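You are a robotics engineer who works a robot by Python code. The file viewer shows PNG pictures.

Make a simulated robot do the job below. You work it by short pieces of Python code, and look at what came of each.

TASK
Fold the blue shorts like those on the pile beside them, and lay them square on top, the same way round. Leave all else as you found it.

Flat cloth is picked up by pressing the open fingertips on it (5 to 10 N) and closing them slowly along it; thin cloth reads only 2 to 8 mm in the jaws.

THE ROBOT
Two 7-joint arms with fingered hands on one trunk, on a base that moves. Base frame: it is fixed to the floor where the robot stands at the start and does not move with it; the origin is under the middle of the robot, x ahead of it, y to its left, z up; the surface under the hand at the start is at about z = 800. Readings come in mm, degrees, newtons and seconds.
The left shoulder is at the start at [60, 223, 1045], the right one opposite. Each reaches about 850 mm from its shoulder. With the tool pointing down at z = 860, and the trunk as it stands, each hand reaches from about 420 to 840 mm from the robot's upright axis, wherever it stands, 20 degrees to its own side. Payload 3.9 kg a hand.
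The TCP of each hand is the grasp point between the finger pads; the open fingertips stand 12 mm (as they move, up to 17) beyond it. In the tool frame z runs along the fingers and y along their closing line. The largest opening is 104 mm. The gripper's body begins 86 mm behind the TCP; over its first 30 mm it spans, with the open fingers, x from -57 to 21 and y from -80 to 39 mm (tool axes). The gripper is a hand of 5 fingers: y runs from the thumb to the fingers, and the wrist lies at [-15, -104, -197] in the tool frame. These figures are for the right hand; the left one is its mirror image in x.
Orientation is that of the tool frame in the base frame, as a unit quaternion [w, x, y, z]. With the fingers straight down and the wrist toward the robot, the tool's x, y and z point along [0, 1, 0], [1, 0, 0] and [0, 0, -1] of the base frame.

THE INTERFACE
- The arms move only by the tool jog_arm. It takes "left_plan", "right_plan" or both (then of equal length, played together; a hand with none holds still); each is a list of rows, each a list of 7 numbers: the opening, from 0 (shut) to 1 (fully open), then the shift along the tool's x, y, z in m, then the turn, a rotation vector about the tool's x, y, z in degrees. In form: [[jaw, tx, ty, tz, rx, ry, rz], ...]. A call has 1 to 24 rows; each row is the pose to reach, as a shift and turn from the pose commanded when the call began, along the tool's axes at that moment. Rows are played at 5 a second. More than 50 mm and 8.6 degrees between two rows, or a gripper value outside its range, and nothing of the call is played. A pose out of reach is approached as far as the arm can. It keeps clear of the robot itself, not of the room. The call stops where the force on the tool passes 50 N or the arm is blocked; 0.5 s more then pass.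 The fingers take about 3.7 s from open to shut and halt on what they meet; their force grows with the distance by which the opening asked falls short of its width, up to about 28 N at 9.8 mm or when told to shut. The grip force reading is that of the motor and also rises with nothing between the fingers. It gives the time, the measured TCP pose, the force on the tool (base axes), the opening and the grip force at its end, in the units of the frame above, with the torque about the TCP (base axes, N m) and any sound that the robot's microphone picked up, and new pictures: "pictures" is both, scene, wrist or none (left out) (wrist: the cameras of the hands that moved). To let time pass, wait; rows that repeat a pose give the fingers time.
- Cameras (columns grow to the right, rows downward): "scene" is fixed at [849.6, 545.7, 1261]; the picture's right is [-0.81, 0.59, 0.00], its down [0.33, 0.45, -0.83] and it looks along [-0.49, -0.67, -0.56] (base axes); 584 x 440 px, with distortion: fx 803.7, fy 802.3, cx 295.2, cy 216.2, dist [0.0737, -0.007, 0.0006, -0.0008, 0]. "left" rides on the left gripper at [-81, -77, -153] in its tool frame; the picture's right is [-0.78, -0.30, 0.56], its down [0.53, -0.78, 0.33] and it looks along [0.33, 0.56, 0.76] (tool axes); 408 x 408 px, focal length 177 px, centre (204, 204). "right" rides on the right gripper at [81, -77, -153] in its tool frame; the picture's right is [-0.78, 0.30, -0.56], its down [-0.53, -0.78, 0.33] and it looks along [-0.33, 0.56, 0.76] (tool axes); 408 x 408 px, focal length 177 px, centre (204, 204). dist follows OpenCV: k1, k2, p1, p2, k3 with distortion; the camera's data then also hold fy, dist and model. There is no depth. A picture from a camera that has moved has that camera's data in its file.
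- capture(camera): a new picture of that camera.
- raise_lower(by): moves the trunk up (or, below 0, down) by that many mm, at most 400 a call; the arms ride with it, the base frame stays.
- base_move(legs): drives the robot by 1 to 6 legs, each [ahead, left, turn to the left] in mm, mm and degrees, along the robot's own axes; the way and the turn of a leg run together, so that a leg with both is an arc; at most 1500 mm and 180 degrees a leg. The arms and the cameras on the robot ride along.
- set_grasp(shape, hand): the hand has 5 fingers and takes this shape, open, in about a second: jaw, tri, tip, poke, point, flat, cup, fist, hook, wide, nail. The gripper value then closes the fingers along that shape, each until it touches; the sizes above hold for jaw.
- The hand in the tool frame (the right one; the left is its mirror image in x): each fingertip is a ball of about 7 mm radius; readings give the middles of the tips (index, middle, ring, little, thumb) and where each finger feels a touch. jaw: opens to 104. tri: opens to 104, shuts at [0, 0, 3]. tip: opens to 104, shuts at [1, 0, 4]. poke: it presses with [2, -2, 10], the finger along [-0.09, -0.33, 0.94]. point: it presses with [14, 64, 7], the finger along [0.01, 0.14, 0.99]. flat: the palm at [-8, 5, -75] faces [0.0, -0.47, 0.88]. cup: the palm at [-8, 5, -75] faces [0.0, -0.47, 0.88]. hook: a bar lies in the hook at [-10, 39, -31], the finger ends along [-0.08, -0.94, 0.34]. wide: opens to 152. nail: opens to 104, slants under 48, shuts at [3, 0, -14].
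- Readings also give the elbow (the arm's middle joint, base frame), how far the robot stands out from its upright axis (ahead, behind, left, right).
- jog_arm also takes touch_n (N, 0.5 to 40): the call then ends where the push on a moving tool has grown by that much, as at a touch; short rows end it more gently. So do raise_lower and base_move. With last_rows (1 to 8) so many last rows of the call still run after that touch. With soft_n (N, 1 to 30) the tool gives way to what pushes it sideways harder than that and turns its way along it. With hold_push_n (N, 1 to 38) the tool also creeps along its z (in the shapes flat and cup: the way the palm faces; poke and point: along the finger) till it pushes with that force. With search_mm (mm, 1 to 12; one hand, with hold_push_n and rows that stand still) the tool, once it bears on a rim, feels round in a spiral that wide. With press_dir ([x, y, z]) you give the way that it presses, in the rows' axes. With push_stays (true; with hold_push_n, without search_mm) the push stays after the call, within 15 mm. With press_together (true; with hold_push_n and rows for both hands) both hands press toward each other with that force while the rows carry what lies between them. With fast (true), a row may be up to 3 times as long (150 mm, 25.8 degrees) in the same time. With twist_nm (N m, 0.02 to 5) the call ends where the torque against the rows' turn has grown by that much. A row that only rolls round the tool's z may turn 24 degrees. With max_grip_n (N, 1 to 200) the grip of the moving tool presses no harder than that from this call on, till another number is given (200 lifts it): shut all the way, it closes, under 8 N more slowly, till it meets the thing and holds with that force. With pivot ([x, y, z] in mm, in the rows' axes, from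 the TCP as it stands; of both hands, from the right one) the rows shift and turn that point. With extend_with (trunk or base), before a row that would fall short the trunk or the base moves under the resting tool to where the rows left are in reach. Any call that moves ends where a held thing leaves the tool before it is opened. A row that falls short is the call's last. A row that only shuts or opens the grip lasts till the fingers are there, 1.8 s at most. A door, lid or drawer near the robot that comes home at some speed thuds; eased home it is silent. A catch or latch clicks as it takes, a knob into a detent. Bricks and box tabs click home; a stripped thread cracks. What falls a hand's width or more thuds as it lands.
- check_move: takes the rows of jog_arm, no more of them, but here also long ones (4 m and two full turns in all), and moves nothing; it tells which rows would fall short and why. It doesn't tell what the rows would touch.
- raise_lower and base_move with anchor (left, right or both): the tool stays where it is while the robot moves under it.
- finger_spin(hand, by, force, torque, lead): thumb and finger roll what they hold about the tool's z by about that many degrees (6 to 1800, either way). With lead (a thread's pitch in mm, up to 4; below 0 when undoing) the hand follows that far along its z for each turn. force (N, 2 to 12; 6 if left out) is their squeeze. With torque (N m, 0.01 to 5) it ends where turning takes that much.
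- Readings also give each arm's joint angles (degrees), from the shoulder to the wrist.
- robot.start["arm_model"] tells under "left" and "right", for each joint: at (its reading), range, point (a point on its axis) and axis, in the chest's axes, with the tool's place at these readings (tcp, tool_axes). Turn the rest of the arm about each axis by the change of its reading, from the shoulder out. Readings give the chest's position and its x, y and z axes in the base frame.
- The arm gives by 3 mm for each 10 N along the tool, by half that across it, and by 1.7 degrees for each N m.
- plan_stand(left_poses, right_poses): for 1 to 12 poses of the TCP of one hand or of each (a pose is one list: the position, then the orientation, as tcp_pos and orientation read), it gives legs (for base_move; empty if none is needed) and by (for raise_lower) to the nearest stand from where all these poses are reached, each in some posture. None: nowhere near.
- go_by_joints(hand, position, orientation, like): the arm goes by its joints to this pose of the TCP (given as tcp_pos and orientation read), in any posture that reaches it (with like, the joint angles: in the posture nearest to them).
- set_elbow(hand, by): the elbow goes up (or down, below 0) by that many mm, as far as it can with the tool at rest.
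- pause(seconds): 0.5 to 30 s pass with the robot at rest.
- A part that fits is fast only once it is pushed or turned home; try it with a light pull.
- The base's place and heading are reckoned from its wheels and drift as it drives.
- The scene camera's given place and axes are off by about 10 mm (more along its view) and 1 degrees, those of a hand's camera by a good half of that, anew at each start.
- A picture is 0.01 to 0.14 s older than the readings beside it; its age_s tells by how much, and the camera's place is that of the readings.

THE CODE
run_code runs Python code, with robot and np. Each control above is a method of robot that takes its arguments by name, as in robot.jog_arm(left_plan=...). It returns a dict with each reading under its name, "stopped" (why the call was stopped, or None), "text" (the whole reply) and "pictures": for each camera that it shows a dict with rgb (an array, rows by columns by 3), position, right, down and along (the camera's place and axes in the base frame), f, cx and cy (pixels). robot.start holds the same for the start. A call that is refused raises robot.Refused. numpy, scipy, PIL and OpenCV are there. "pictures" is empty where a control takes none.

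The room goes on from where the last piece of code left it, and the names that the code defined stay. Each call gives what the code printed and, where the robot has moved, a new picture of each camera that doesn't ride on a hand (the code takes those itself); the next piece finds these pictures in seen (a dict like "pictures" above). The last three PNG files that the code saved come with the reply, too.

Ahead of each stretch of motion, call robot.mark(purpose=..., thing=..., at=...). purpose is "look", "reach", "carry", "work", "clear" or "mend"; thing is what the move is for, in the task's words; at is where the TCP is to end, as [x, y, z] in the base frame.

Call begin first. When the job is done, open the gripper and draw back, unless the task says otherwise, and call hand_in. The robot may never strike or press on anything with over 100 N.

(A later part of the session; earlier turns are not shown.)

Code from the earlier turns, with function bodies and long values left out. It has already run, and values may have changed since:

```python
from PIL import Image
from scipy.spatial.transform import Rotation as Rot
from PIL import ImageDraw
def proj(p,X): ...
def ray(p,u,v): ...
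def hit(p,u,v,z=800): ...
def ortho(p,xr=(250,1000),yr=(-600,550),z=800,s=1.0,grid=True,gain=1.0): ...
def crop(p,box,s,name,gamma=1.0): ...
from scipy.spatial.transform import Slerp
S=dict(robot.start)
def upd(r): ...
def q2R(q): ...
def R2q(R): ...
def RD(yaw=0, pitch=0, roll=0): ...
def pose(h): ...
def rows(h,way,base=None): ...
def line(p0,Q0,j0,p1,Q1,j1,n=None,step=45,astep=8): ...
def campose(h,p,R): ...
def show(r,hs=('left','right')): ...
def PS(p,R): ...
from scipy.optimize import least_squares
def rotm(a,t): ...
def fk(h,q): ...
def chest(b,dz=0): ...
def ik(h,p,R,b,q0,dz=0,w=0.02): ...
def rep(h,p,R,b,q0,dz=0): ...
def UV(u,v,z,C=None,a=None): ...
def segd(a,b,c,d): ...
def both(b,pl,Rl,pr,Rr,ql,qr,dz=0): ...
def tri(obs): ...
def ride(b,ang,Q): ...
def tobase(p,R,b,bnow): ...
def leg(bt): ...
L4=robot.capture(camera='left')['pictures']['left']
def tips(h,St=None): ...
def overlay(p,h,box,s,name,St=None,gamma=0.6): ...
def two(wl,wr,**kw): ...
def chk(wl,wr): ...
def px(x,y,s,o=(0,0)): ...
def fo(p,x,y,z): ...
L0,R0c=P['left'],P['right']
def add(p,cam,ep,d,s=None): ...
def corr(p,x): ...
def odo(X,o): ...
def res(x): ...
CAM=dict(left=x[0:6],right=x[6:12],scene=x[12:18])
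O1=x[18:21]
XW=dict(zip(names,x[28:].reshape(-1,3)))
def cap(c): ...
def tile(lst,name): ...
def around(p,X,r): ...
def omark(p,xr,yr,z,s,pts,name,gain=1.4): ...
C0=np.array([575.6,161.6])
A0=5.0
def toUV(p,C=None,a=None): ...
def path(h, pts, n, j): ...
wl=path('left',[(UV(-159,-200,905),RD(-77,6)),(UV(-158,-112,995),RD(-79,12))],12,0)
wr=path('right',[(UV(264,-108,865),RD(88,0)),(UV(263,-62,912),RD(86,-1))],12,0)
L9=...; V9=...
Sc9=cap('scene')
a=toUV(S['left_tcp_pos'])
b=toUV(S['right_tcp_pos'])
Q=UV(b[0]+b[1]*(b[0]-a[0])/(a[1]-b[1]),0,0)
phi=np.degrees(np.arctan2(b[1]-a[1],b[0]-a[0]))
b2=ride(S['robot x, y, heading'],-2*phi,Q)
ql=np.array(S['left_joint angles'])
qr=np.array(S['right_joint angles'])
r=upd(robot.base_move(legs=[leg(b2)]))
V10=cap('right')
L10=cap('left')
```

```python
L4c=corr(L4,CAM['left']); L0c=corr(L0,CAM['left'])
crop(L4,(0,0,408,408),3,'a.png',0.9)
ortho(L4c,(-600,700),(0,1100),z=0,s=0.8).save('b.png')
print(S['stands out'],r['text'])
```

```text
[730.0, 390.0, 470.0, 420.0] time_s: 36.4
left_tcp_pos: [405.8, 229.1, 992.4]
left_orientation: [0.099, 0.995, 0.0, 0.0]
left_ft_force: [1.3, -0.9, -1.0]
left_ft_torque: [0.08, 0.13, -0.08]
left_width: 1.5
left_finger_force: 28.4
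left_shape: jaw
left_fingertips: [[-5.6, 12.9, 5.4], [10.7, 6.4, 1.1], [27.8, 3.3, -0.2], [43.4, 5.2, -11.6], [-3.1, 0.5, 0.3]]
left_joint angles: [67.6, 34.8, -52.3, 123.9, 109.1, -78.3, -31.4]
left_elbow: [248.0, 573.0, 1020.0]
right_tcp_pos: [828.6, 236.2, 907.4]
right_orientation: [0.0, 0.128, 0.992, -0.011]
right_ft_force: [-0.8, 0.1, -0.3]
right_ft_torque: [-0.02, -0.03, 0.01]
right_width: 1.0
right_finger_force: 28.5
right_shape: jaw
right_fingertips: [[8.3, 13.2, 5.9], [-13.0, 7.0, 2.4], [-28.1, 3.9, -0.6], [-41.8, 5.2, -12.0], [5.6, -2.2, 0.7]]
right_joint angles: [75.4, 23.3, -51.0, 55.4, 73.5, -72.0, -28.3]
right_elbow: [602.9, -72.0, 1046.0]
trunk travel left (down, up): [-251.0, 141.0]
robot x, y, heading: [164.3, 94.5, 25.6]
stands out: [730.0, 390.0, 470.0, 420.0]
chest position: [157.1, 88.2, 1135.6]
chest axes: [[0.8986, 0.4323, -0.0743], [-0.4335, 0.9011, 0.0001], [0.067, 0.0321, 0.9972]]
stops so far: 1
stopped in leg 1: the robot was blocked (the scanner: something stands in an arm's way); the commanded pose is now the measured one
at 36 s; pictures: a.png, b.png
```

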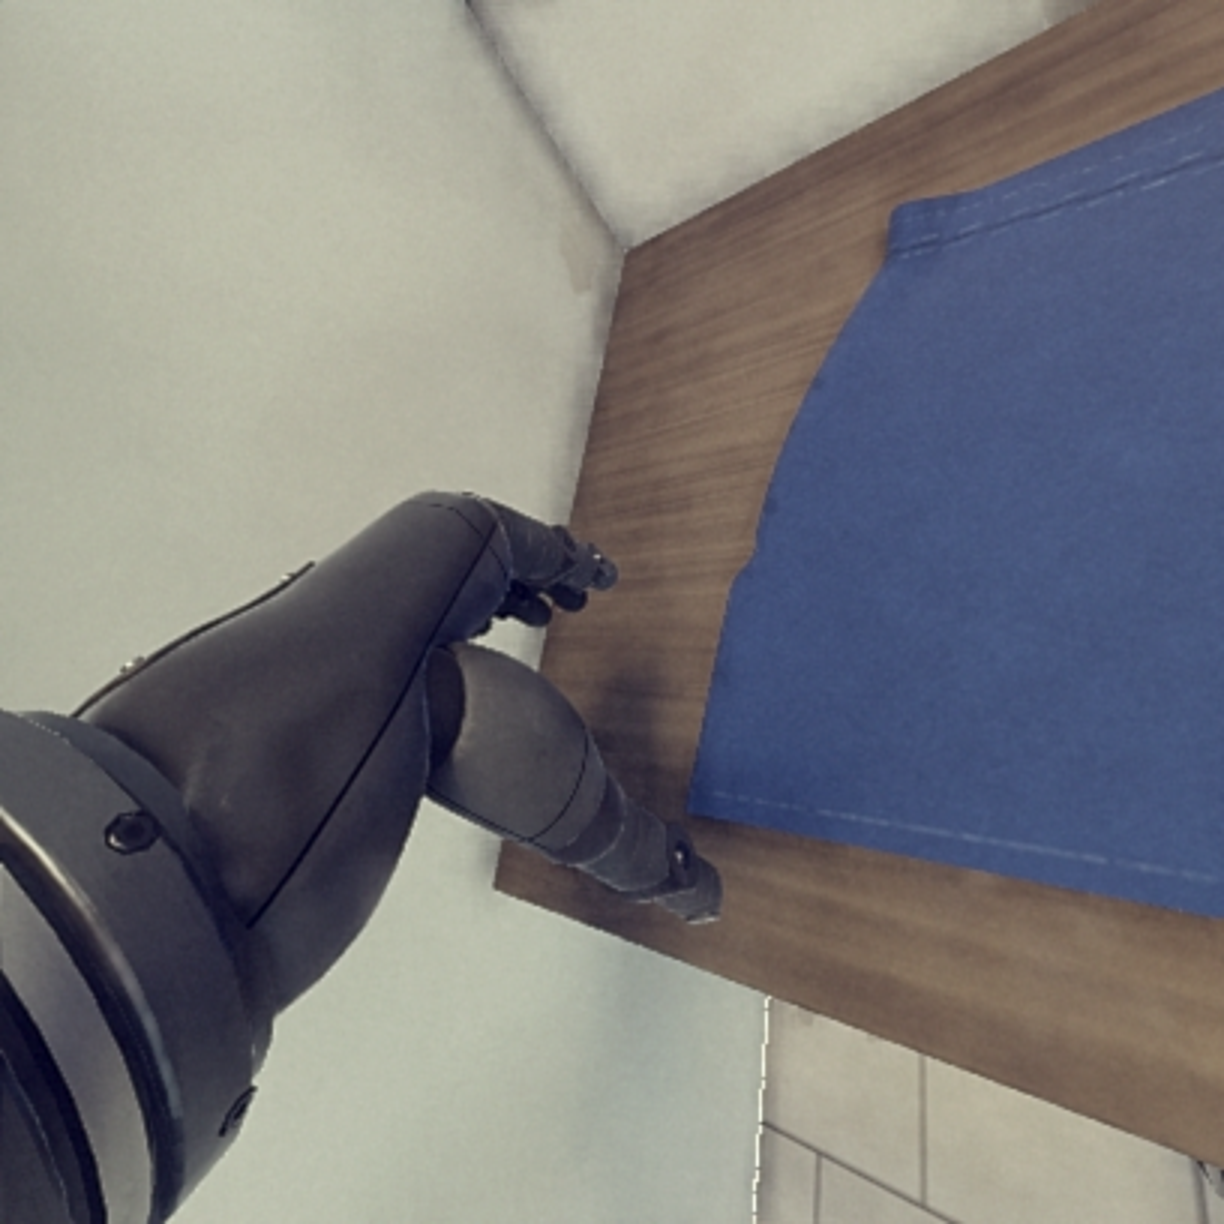

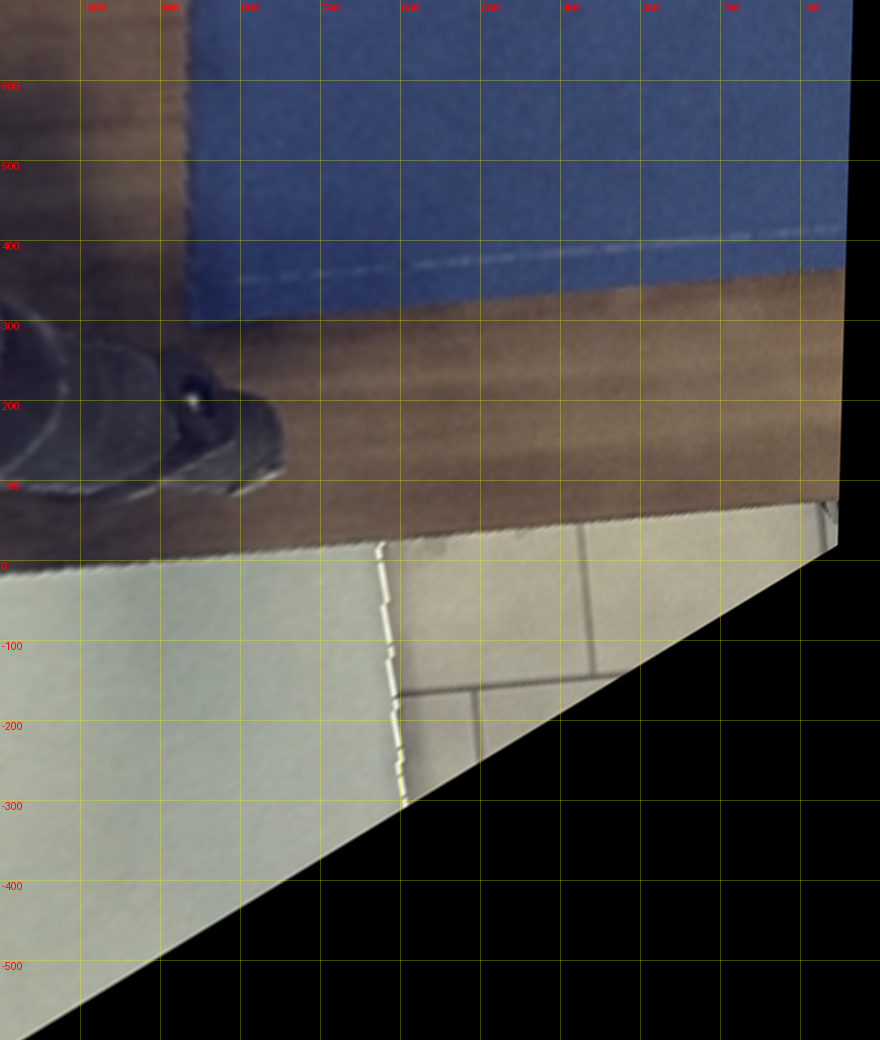

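```python
def wallgap(p): return (623+0.0875*p[0]-p[1])*0.996
def sim(h,way,q0,b=None,pr=False):
    b=b or S['robot x, y, heading']; c,A=chest(b); q=np.array(q0,float); out=[]
    for p,R,_ in way:
        pc=A.T@(np.array(p)-c); Rc=A.T@R.as_matrix()
        for it in range(6):
            t,T,pts,ax=fk(h,q); e=np.r_[(pc-t)/300,Rot.from_matrix(Rc@T.T).as_rotvec()]
            J=np.r_[np.cross(ax,t-pts).T/300,ax.T]; q=q+np.degrees(J.T@np.linalg.solve(J@J.T+1e-3*np.eye(6),e))
        t,T,pts,ax=fk(h,q); W=pts@A.T+c; out.append((q.copy(),W[3],W[5]))
        if pr: print(np.round(q).astype(int),'elb',np.round(W[3]),'gap %.0f'%wallgap(W[3]),'wr',np.round(W[5]),'gap %.0f'%wallgap(W[5]))
    return out
w=line([439.7,-113.9,812.9],RD(-76,1),0,[427.9,35.9,992.5],RD(-79,12),0,n=10)
print('test',sim('left',w,[55.9,13.1,-82.0,120.3,65.0,-69.2,-13.5],(219.6,-145.4,36.7))[-1])
def swivel(h,q,dz):
    q=np.array(q,float); t0,T0,pts0,_=fk(h,q); c,A=chest(S['robot x, y, heading']); z0=(A@pts0[3])[2]
    def f(qq):
        t,T,pts,_=fk(h,qq); return np.r_[t-t0,Rot.from_matrix(T@T0.T).as_rotvec()*300,(A@pts[3])[2]-z0-dz]
    return least_squares(f,q).x
ql=np.array(S['left_joint angles'])
for dz in (0,-60,-100):
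  for yw,pi in ((-80,12),(-60,10)):
    q=swivel('left',ql,dz); print(dz,yw,np.round(q))
    sim('left',line(*pose('left'),0,UV(-158,255,820),RD(yw,pi),0,n=4),q,pr=True)
```

```text
test (array([ 68.1,  35.8, -52.9, 124.3, 110.1, -77.1, -31.9]), array([ 206.9,  347.1, 1021.3]), array([ 415.2,  179.3, 1163.7]))
0 -80 [ 68.  35. -52. 124. 109. -78. -31.]
[ 60  43 -51 124 108 -77 -40] elb [ 199.  593. 1001.] gap 47 wr [ 412.  415. 1122.] gap 244
[ 53  50 -50 121 108 -76 -50] elb [151. 603. 994.] gap 33 wr [ 403.  458. 1078.] gap 199
[ 46  55 -49 116 109 -74 -61] elb [113. 607. 992.] gap 26 wr [ 395.  502. 1035.] gap 155
[ 41  58 -48 109 110 -73 -72] elb [ 89. 606. 991.] gap 24 wr [386. 545. 991.] gap 111
0 -60 [ 68.  35. -52. 124. 109. -78. -31.]
[ 60  44 -51 126 105 -74 -35] elb [ 191.  597. 1004.] gap 42 wr [ 400.  413. 1123.] gap 244
[ 51  53 -50 126 102 -69 -40] elb [ 132.  609. 1000.] gap 26 wr [ 380.  454. 1081.] gap 202
[ 43  61 -49 124 101 -62 -46] elb [  83.  613. 1006.] gap 18 wr [ 360.  492. 1038.] gap 162
[ 36  66 -48 119 101 -55 -52] elb [  50.  612. 1013.] gap 15 wr [340. 528. 996.] gap 124
-60 -80 [ 56.  25. -38. 124. 102. -93. -27.]
[ 48  32 -35 124 101 -92 -36] elb [212. 550. 939.] gap 92 wr [ 412.  415. 1122.] gap 244
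[ 40  39 -32 121 100 -90 -47] elb [160. 561. 930.] gap 76 wr [ 403.  458. 1078.] gap 199
[ 33  44 -29 116 100 -89 -57] elb [118. 566. 927.] gap 67 wr [ 395.  502. 1035.] gap 155
[ 27  47 -26 109 100 -87 -68] elb [ 90. 567. 928.] gap 64 wr [386. 545. 991.] gap 111
-60 -60 [ 56.  25. -38. 124. 102. -93. -27.]
[ 47  34 -34 126  98 -90 -32] elb [204. 553. 939.] gap 87 wr [ 400.  413. 1123.] gap 244
[ 37  42 -30 126  95 -85 -38] elb [141. 566. 931.] gap 69 wr [ 380.  454. 1081.] gap 202
[ 27  48 -26 124  93 -79 -44] elb [ 87. 570. 932.] gap 60 wr [ 360.  492. 1038.] gap 162
[ 18  52 -21 119  91 -72 -50] elb [ 46. 569. 936.] gap 58 wr [340. 528. 996.] gap 124
-100 -80 [  49.   15.  -28.  124.   96. -106.  -25.]
[  41   21  -24  124   95 -105  -34] elb [228. 497. 896.] gap 145 wr [ 412.  415. 1122.] gap 244
[  33   27  -19  121   94 -104  -45] elb [177. 509. 883.] gap 129 wr [ 403.  458. 1078.] gap 199
[  26   32  -15  116   92 -103  -56] elb [135. 515. 878.] gap 119 wr [ 395.  502. 1035.] gap 155
[  21   35  -12  109   91 -101  -67] elb [106. 518. 878.] gap 114 wr [386. 545. 991.] gap 111
-100 -60 [  49.   15.  -28.  124.   96. -106.  -25.]
[  40   22  -23  126   92 -104  -30] elb [221. 500. 894.] gap 142 wr [ 400.  413. 1123.] gap 244
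[  30   29  -17  126   89 -100  -37] elb [160. 511. 880.] gap 126 wr [ 380.  454. 1081.] gap 202
[ 21  34 -12 124  85 -95 -45] elb [106. 513. 873.] gap 119 wr [ 360.  492. 1038.] gap 162
[ 12  36  -6 119  82 -90 -51] elb [ 65. 508. 872.] gap 120 wr [340. 528. 996.] gap 124
at 36 s; pictures: none, as the robot has not moved
```

```python
robot.mark(purpose='mend',thing='keep the left elbow clear of the wall',at=S['left_tcp_pos'])
r=upd(robot.set_elbow(hand='left',by=-90)); show(r)
V10=cap('right'); L10=cap('left')
def omark2(p,xr,yr,z,s,pts,name,gain=1.4,polys=()):
    im=ortho(p,xr,yr,z,s,gain=gain); D=ImageDraw.Draw(im)
    f=lambda q:((yr[1]-q[1])*s,(xr[1]-q[0])*s)
    for q in pts:
        x,y=f(q); D.ellipse([x-4,y-4,x+4,y+4],outline='red')
    for pl in polys: D.line([f(q) for q in pl],fill='lime')
    if name: im.save(name)
    return im
ref=[odo(XW[n],O1) for n in ('cr','ju','hl','il','wl','tl','tn')]
omark2(V10,(550,1020),(50,700),803,1.8,ref,'a.png'); omark2(L10,(250,900),(50,500),803,1.8,ref,'b.png')
print(hit(V10,*px(480,220,2),800),odo(XW['tl'],O1),hit(V10,*px(391,352,2),822),odo(XW['wl'],O1))
```

```text
stopped None t 37.5
left [405.9, 228.8, 992.3] [0.101, 0.995, 0.0, -0.001] F [1.2, -1.3, -0.8] w 1.5 g 28.3 J [51.2, 18.2, -30.8, 123.9, 98.3, -101.4, -25.9] elb [272.0, 494.0, 931.0]
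right [828.8, 235.6, 907.0] [0.0, 0.128, 0.992, -0.011] F [-0.7, -0.1, -0.6] w 1.0 g 28.0 J [75.4, 23.3, -51.0, 55.4, 73.5, -72.1, -28.3] elb [602.9, -72.0, 1046.0]
base [164.3, 94.5, 25.6] chest [157.4, 87.6, 1135.3] [-251.0, 141.0]
[973.4 682.9 800. ] [978.3 683.3 799.7] [845.2 367.7 822. ] [842.  373.4 822.3]
at 38 s; pictures: scene, a.png, b.png
```

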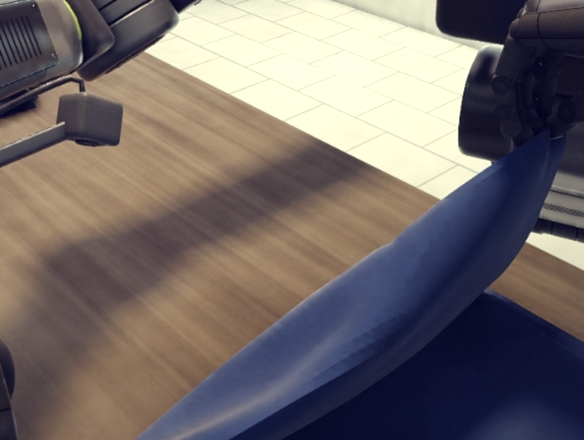

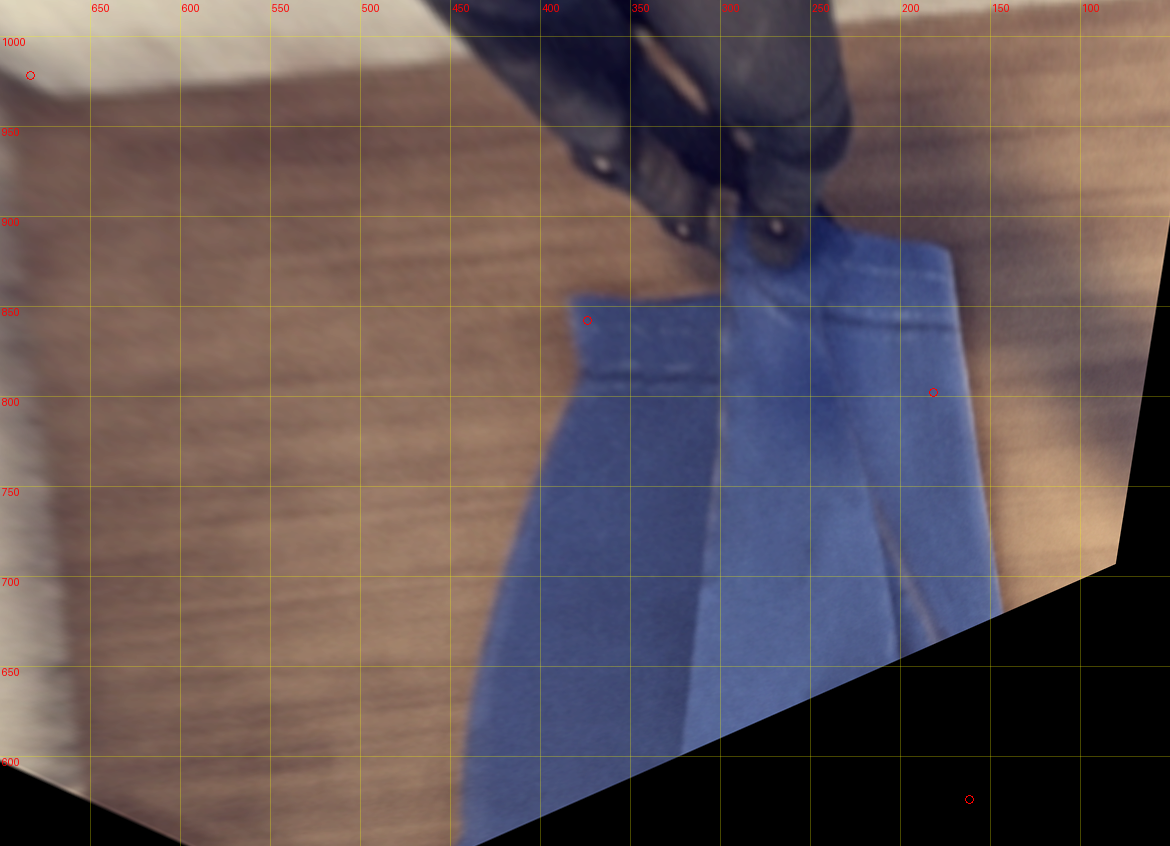

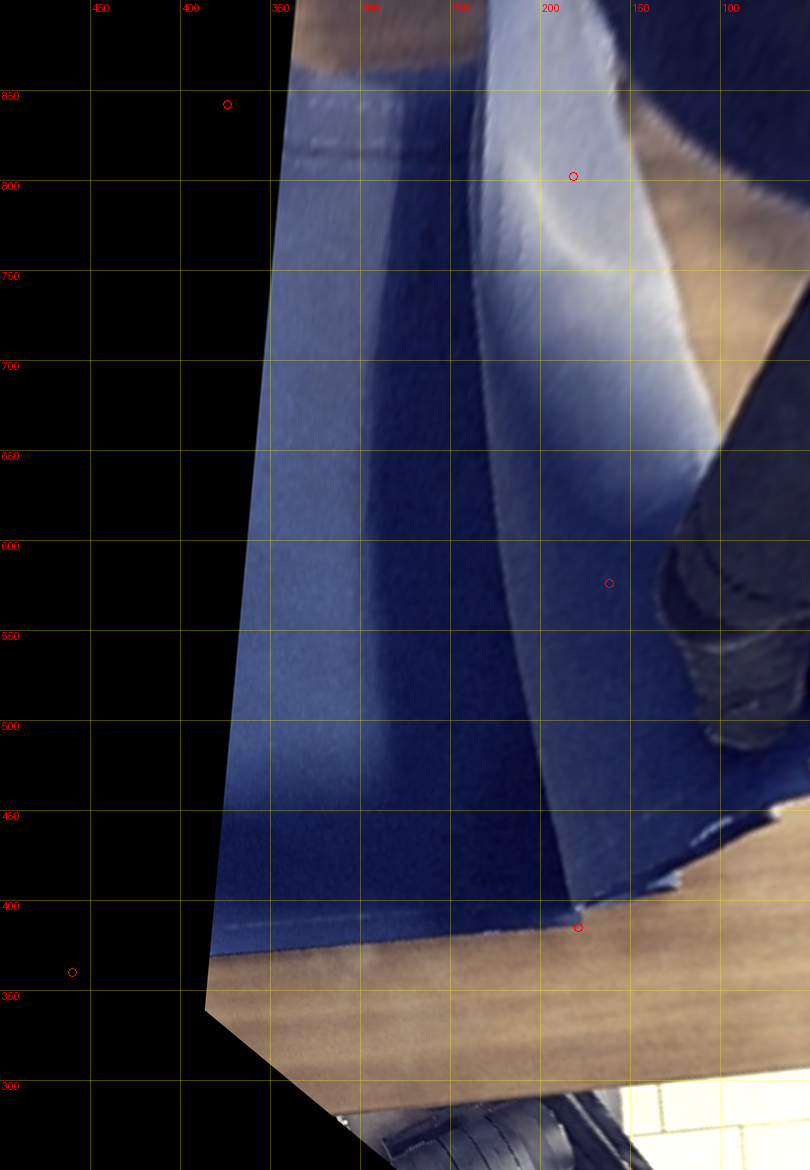

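```python
wl=path('left',[(UV(-158,175,925),RD(-84,13)),(UV(-158,252,850),RD(-78,14))],10,0)
wr=path('right',[(UV(261,100,882),RD(73,-3)),(UV(262,140,846),RD(70,-5))],10,0)
sim('left',wl,S['left_joint angles'],pr=True); print(sim('right',wr,S['right_joint angles'])[-1])
if chk(wl,wr):
    robot.mark(purpose='work',thing='fold the right half of the blue shorts over the left',at=list(map(float,wl[-1][0])))
    r=upd(robot.jog_arm(**two(wl,wr))); show(r)
    V11=cap('right'); L11=cap('left')
    crop(L11,(0,0,408,408),3,'a.png',0.6); crop(V11,(0,0,408,408),3,'b.png',0.7)
```

```text
[  50   20  -30  124   98 -101  -27] elb [263. 503. 925.] gap 143 wr [ 419.  384. 1156.] gap 274
[  47   23  -28  124   98 -101  -31] elb [245. 511. 918.] gap 133 wr [ 416.  403. 1144.] gap 256
[  44   26  -26  123   99 -101  -34] elb [223. 519. 912.] gap 123 wr [ 412.  424. 1129.] gap 234
[  40   29  -23  122   99 -101  -39] elb [199. 526. 906.] gap 114 wr [ 408.  446. 1112.] gap 211
[  37   31  -21  121   98 -101  -44] elb [176. 531. 902.] gap 107 wr [ 402.  469. 1094.] gap 188
[  33   34  -19  119   98 -100  -48] elb [155. 534. 899.] gap 102 wr [ 397.  490. 1075.] gap 167
[ 30  36 -17 117  98 -99 -53] elb [136. 536. 897.] gap 99 wr [ 392.  509. 1057.] gap 147
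[ 27  37 -15 115  97 -99 -56] elb [121. 536. 895.] gap 97 wr [ 387.  526. 1041.] gap 131
[ 25  38 -14 113  97 -98 -60] elb [110. 536. 894.] gap 96 wr [ 383.  539. 1026.] gap 117
[ 23  39 -13 112  96 -97 -62] elb [103. 536. 894.] gap 96 wr [ 380.  548. 1016.] gap 108
(array([ 78.9,   4.7, -55.1,  28.9,  68.3, -63. , -28.9]), array([ 581.8,   36.3, 1055.1]), array([ 808.8,  237.1, 1051.6]))
['every row is in reach']
stopped None t 40.8
left [396.5, 399.4, 850.9] [0.12, 0.987, 0.103, 0.013] F [1.2, -1.3, -0.7] w 1.5 g 28.2 J [25.3, 42.8, -17.4, 111.2, 99.1, -93.2, -62.8] elb [95.0, 548.0, 912.0]
right [824.2, 325.3, 846.0] [-0.006, 0.173, 0.984, -0.042] F [-0.6, -0.1, -0.3] w 1.0 g 27.8 J [79.0, 3.7, -54.1, 27.4, 67.5, -62.4, -29.7] elb [578.0, 38.0, 1059.0]
base [164.3, 94.5, 25.6] chest [156.3, 89.3, 1135.5] [-251.0, 141.0]
at 41 s; pictures: scene, a.png, b.png
```

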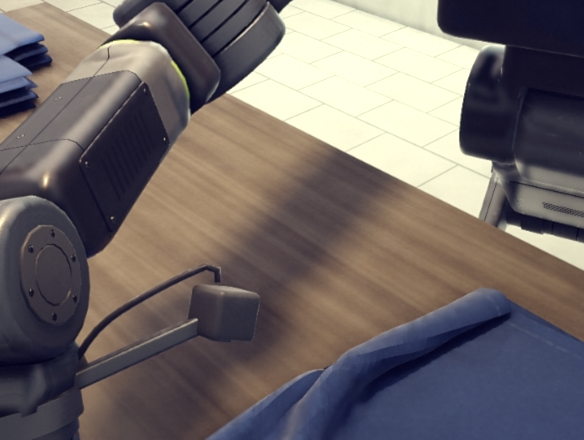

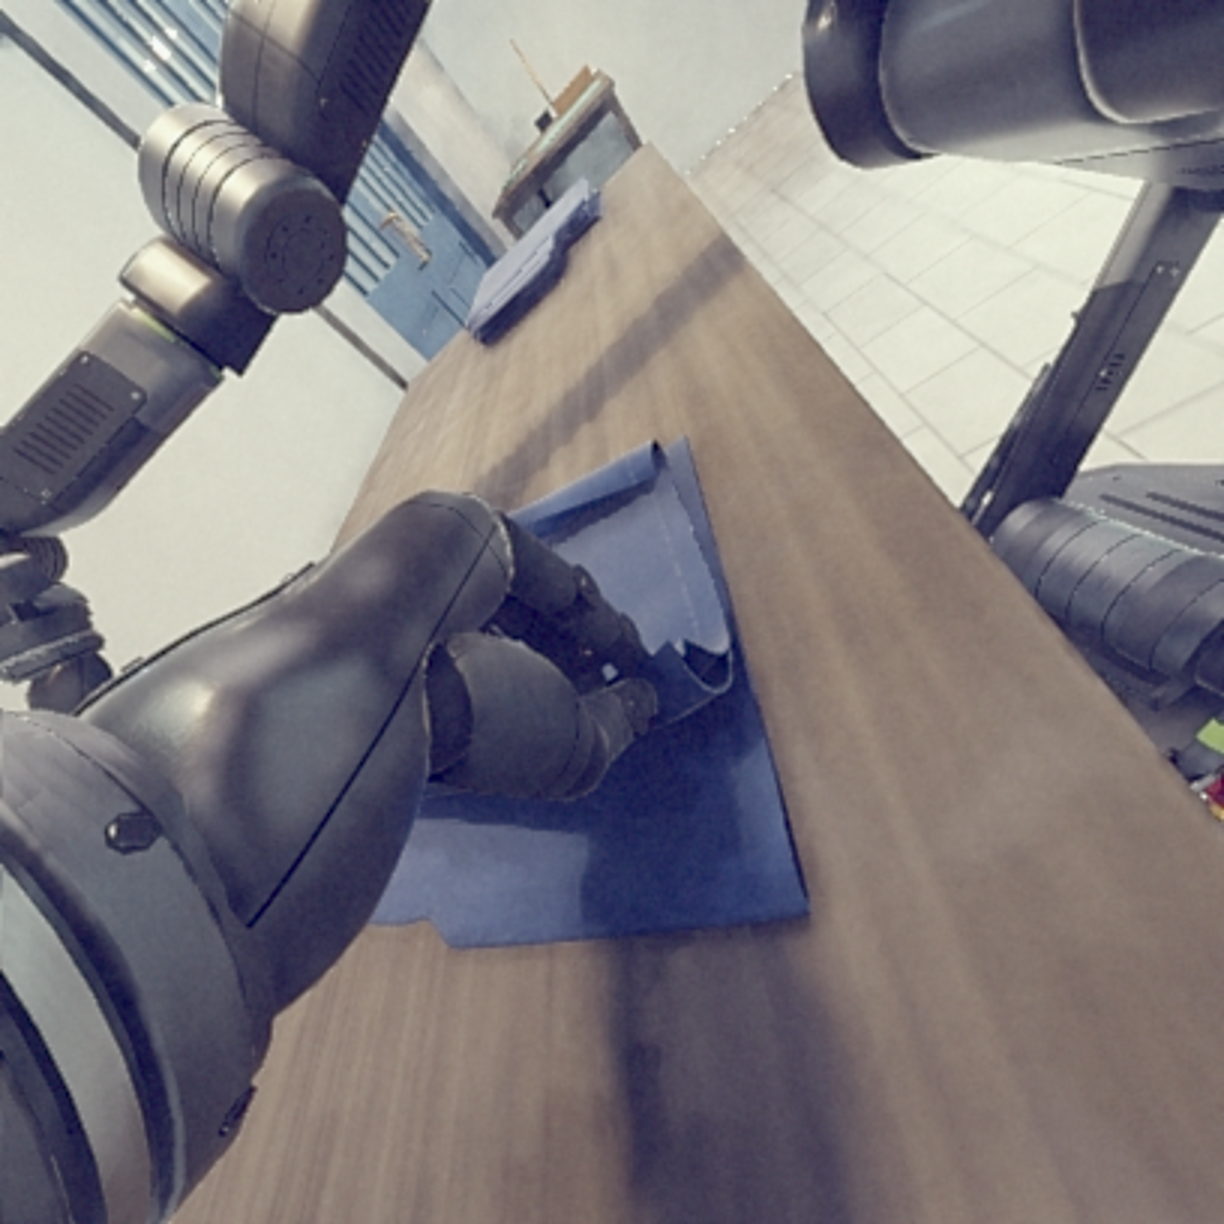

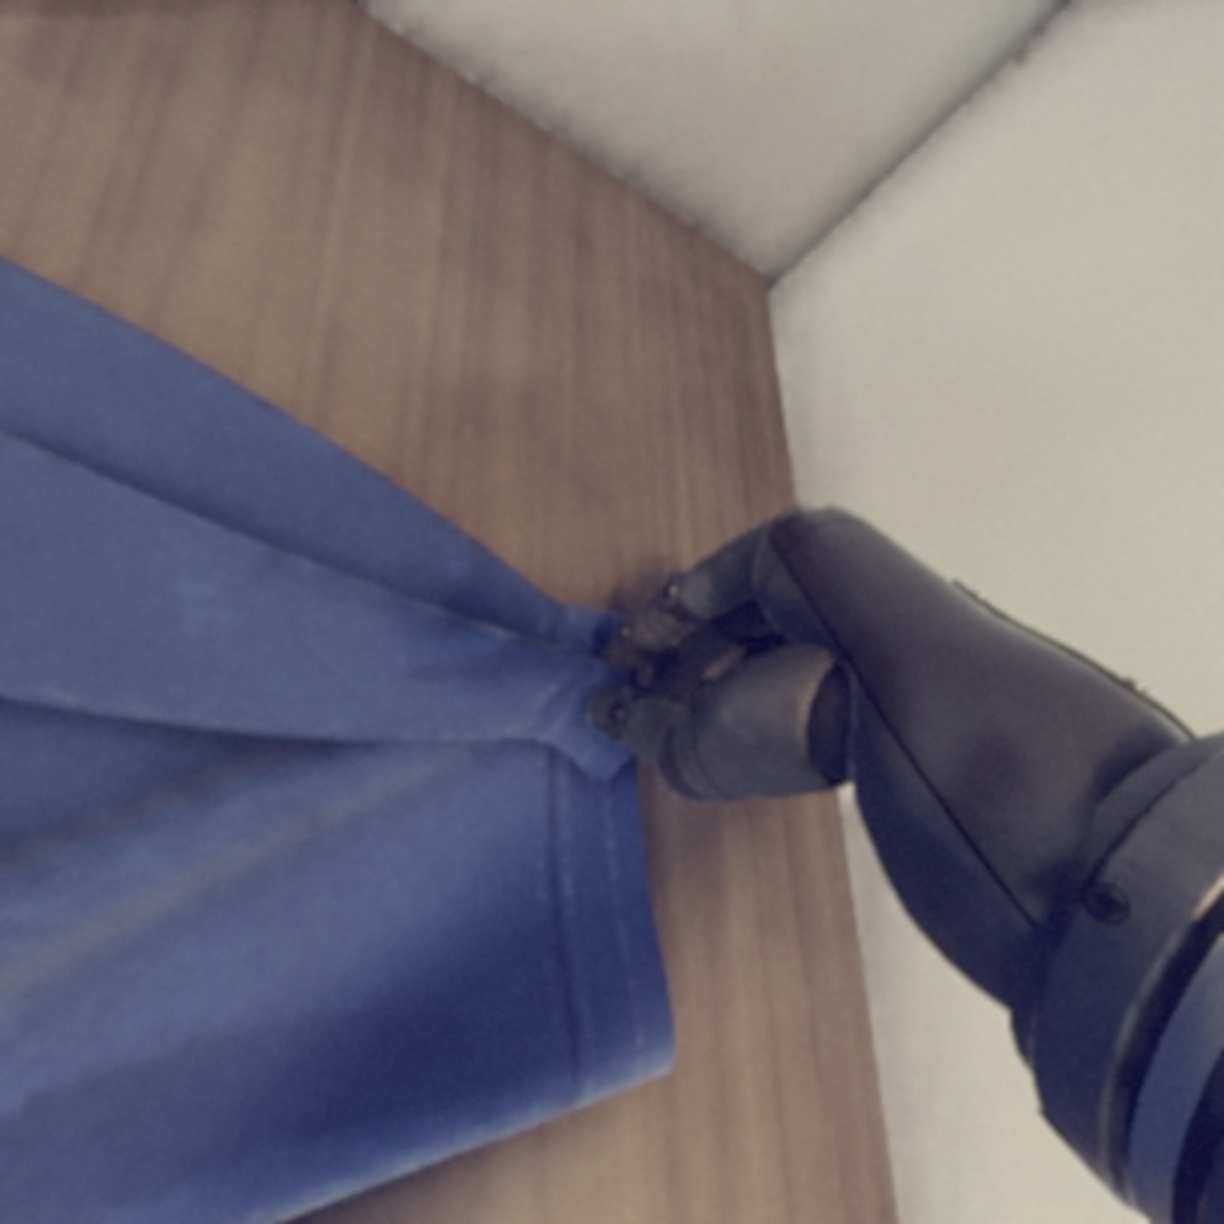

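```python
Sc11=cap('scene')
crop(Sc11,(190,260,584,440),3,'a.png',0.6); crop(L11,(160,130,280,260),9,'b.png',0.6)
A_=omark2(V11,(550,950),(80,480),808,2,ref,None); B_=omark2(L11,(320,720),(120,520),805,2,ref,None,gain=1.8)
W=Image.new('RGB',(1600,800)); W.paste(A_,(0,0)); W.paste(B_,(800,0)); W.save('c.png')
```

```text
at 41 s; pictures: a.png, b.png, c.png
```

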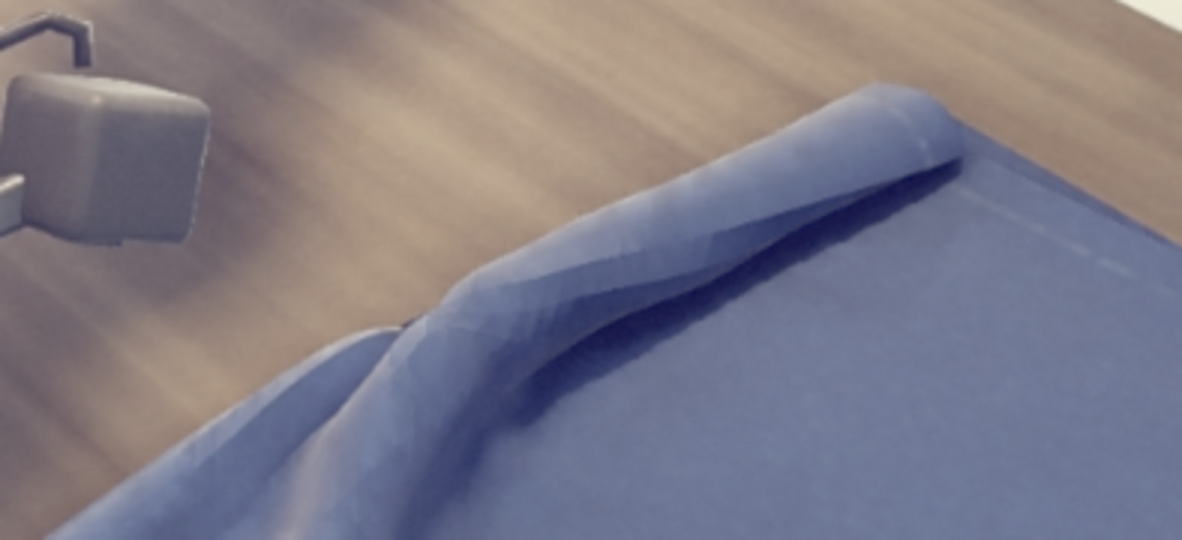

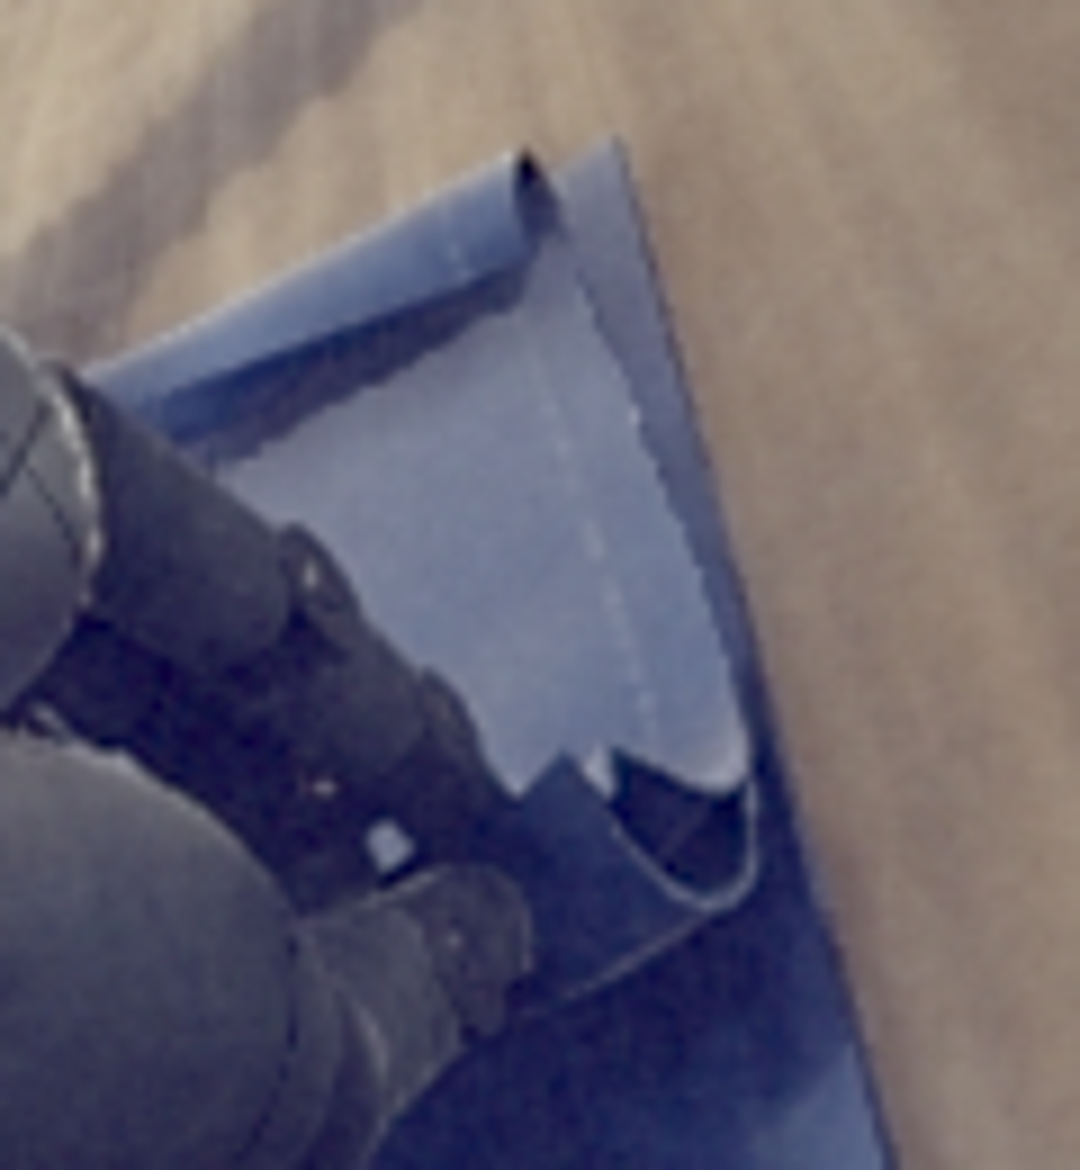

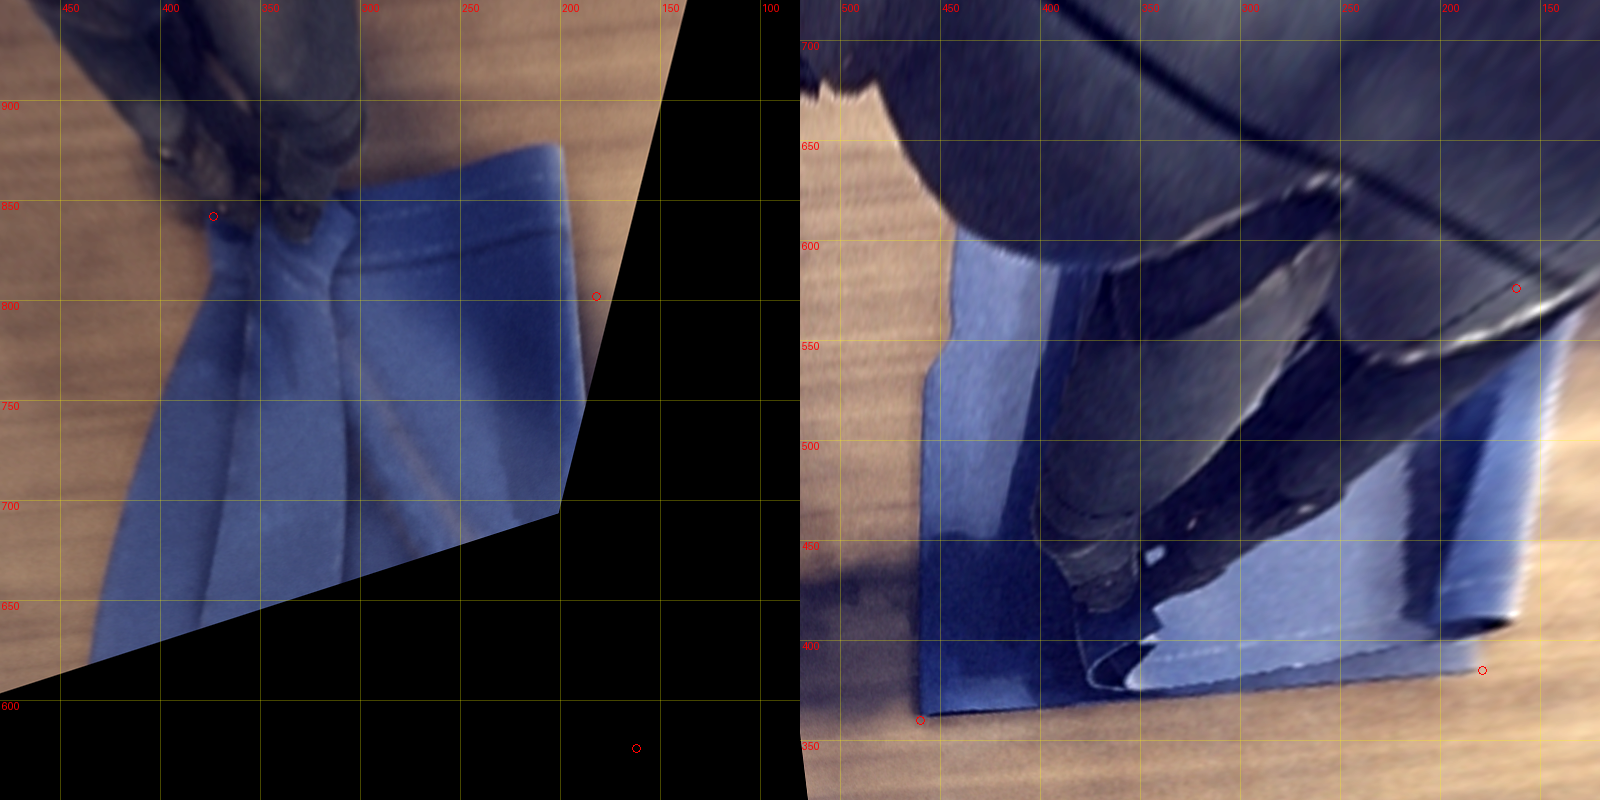

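```python
robot.mark(purpose='clear',thing='let go of the folded-over half',at=list(map(float,UV(-158,258,880))))
def seq(h,keys):
    # keys: (pos,R,jaw,n)
    p,R=pose(h); j=keys[0][2] if keys[0][2] is not None else 0; out=[]; j=S.get('_j'+h,0)
    for p1,R1,j1,n in keys:
        out+=line(p,R,j,p1,R1,j1,n=n); p,R,j=np.array(p1,float),R1,j1
    return out
wl=seq('left',[(UV(-158,256,832),RD(-78,14),0,2),(UV(-158,262,832),RD(-78,14),.4,8),(UV(-150,255,895),RD(-74,6),.55,4)])
wr=seq('right',[(UV(262,137,835),RD(70,-5),0,2),(UV(262,140,835),RD(70,-5),.4,8),(UV(250,135,900),RD(70,0),.55,4)])
print([ (round(wallgap(e)),round(wallgap(w))) for q,e,w in sim('left',wl,S['left_joint angles'])])
if chk(wl,wr):
    r=upd(robot.jog_arm(**two(wl,wr))); show(r); S['_jleft']=S['_jright']=.55
    V12=cap('right'); L12=cap('left')
    crop(L12,(0,0,408,408),3,'a.png',0.6); crop(V12,(0,0,408,408),3,'b.png',0.7)
```

```text
[(81, 106), (82, 104), (82, 103), (82, 103), (82, 102), (82, 101), (81, 100), (81, 100), (81, 99), (81, 98), (76, 106), (72, 114), (69, 122), (65, 130)]
['every row is in reach']
stopped None t 56.7
left [404.0, 402.7, 895.4] [0.053, 0.989, 0.139, 0.008] F [0.6, -0.5, -0.3] w 55.2 g 0.0 J [33.7, 43.0, -18.8, 116.6, 95.6, -96.7, -49.1] elb [123.0, 562.0, 930.0]
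right [813.2, 316.3, 900.0] [0.0, 0.173, 0.985, -0.003] F [-0.1, 0.2, 0.0] w 55.8 g 0.0 J [76.8, 12.7, -52.3, 48.5, 66.0, -66.9, -19.4] elb [593.0, -12.0, 1049.0]
base [164.3, 94.5, 25.6] chest [156.4, 89.2, 1135.5] [-251.0, 141.0]
at 57 s; pictures: scene, a.png, b.png
```

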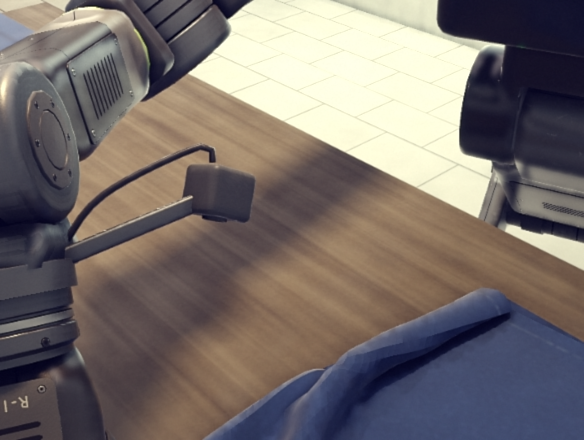

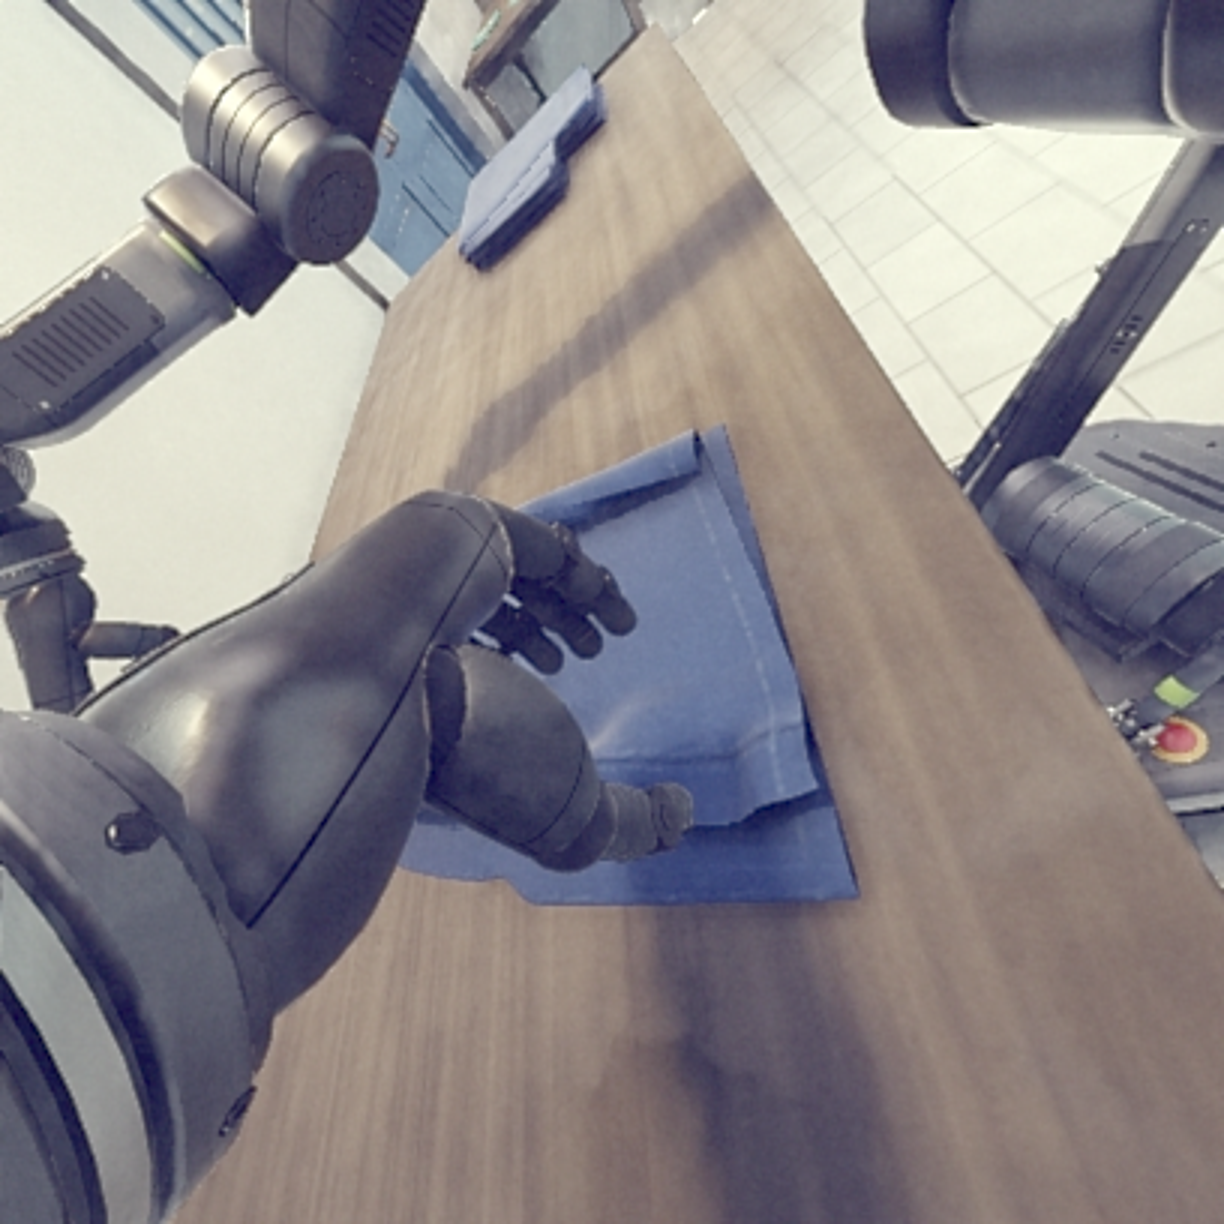

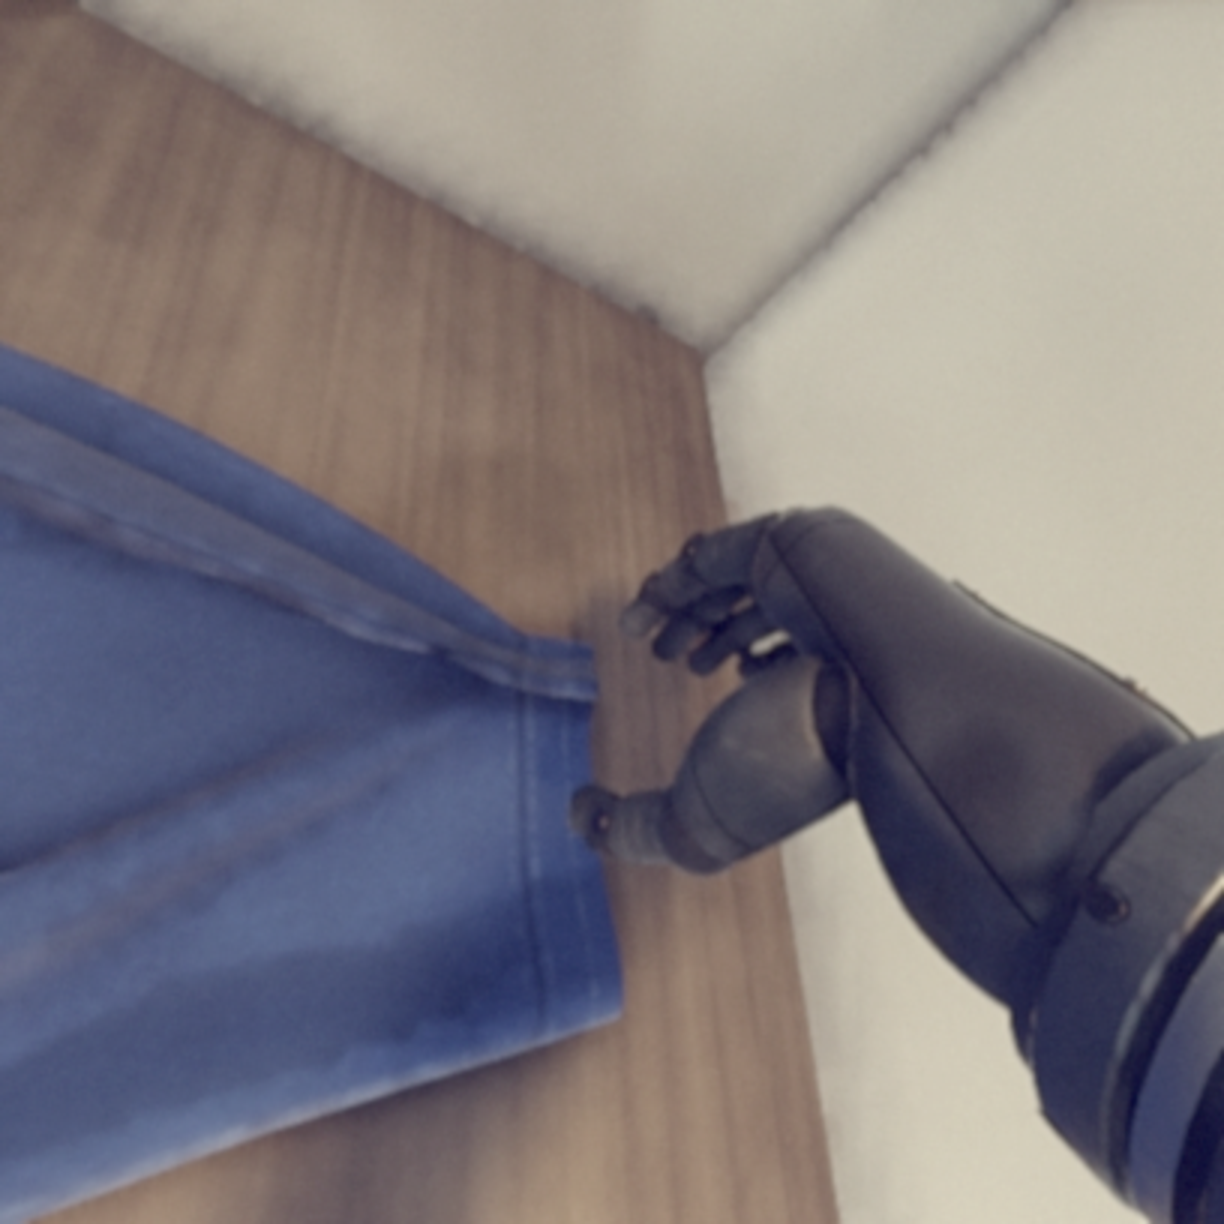

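```python
A_=omark2(V12,(520,920),(80,480),808,2,ref,None); B_=omark2(L12,(320,720),(120,520),806,2,ref,None,gain=1.5)
W=Image.new('RGB',(1600,800)); W.paste(A_,(0,0)); W.paste(B_,(800,0)); W.save('c.png')
crop(V12,(0,100,220,320),5,'a.png',0.8); crop(L12,(170,125,300,310),6,'b.png',0.7)
```

```text
at 57 s; pictures: c.png, a.png, b.png
```

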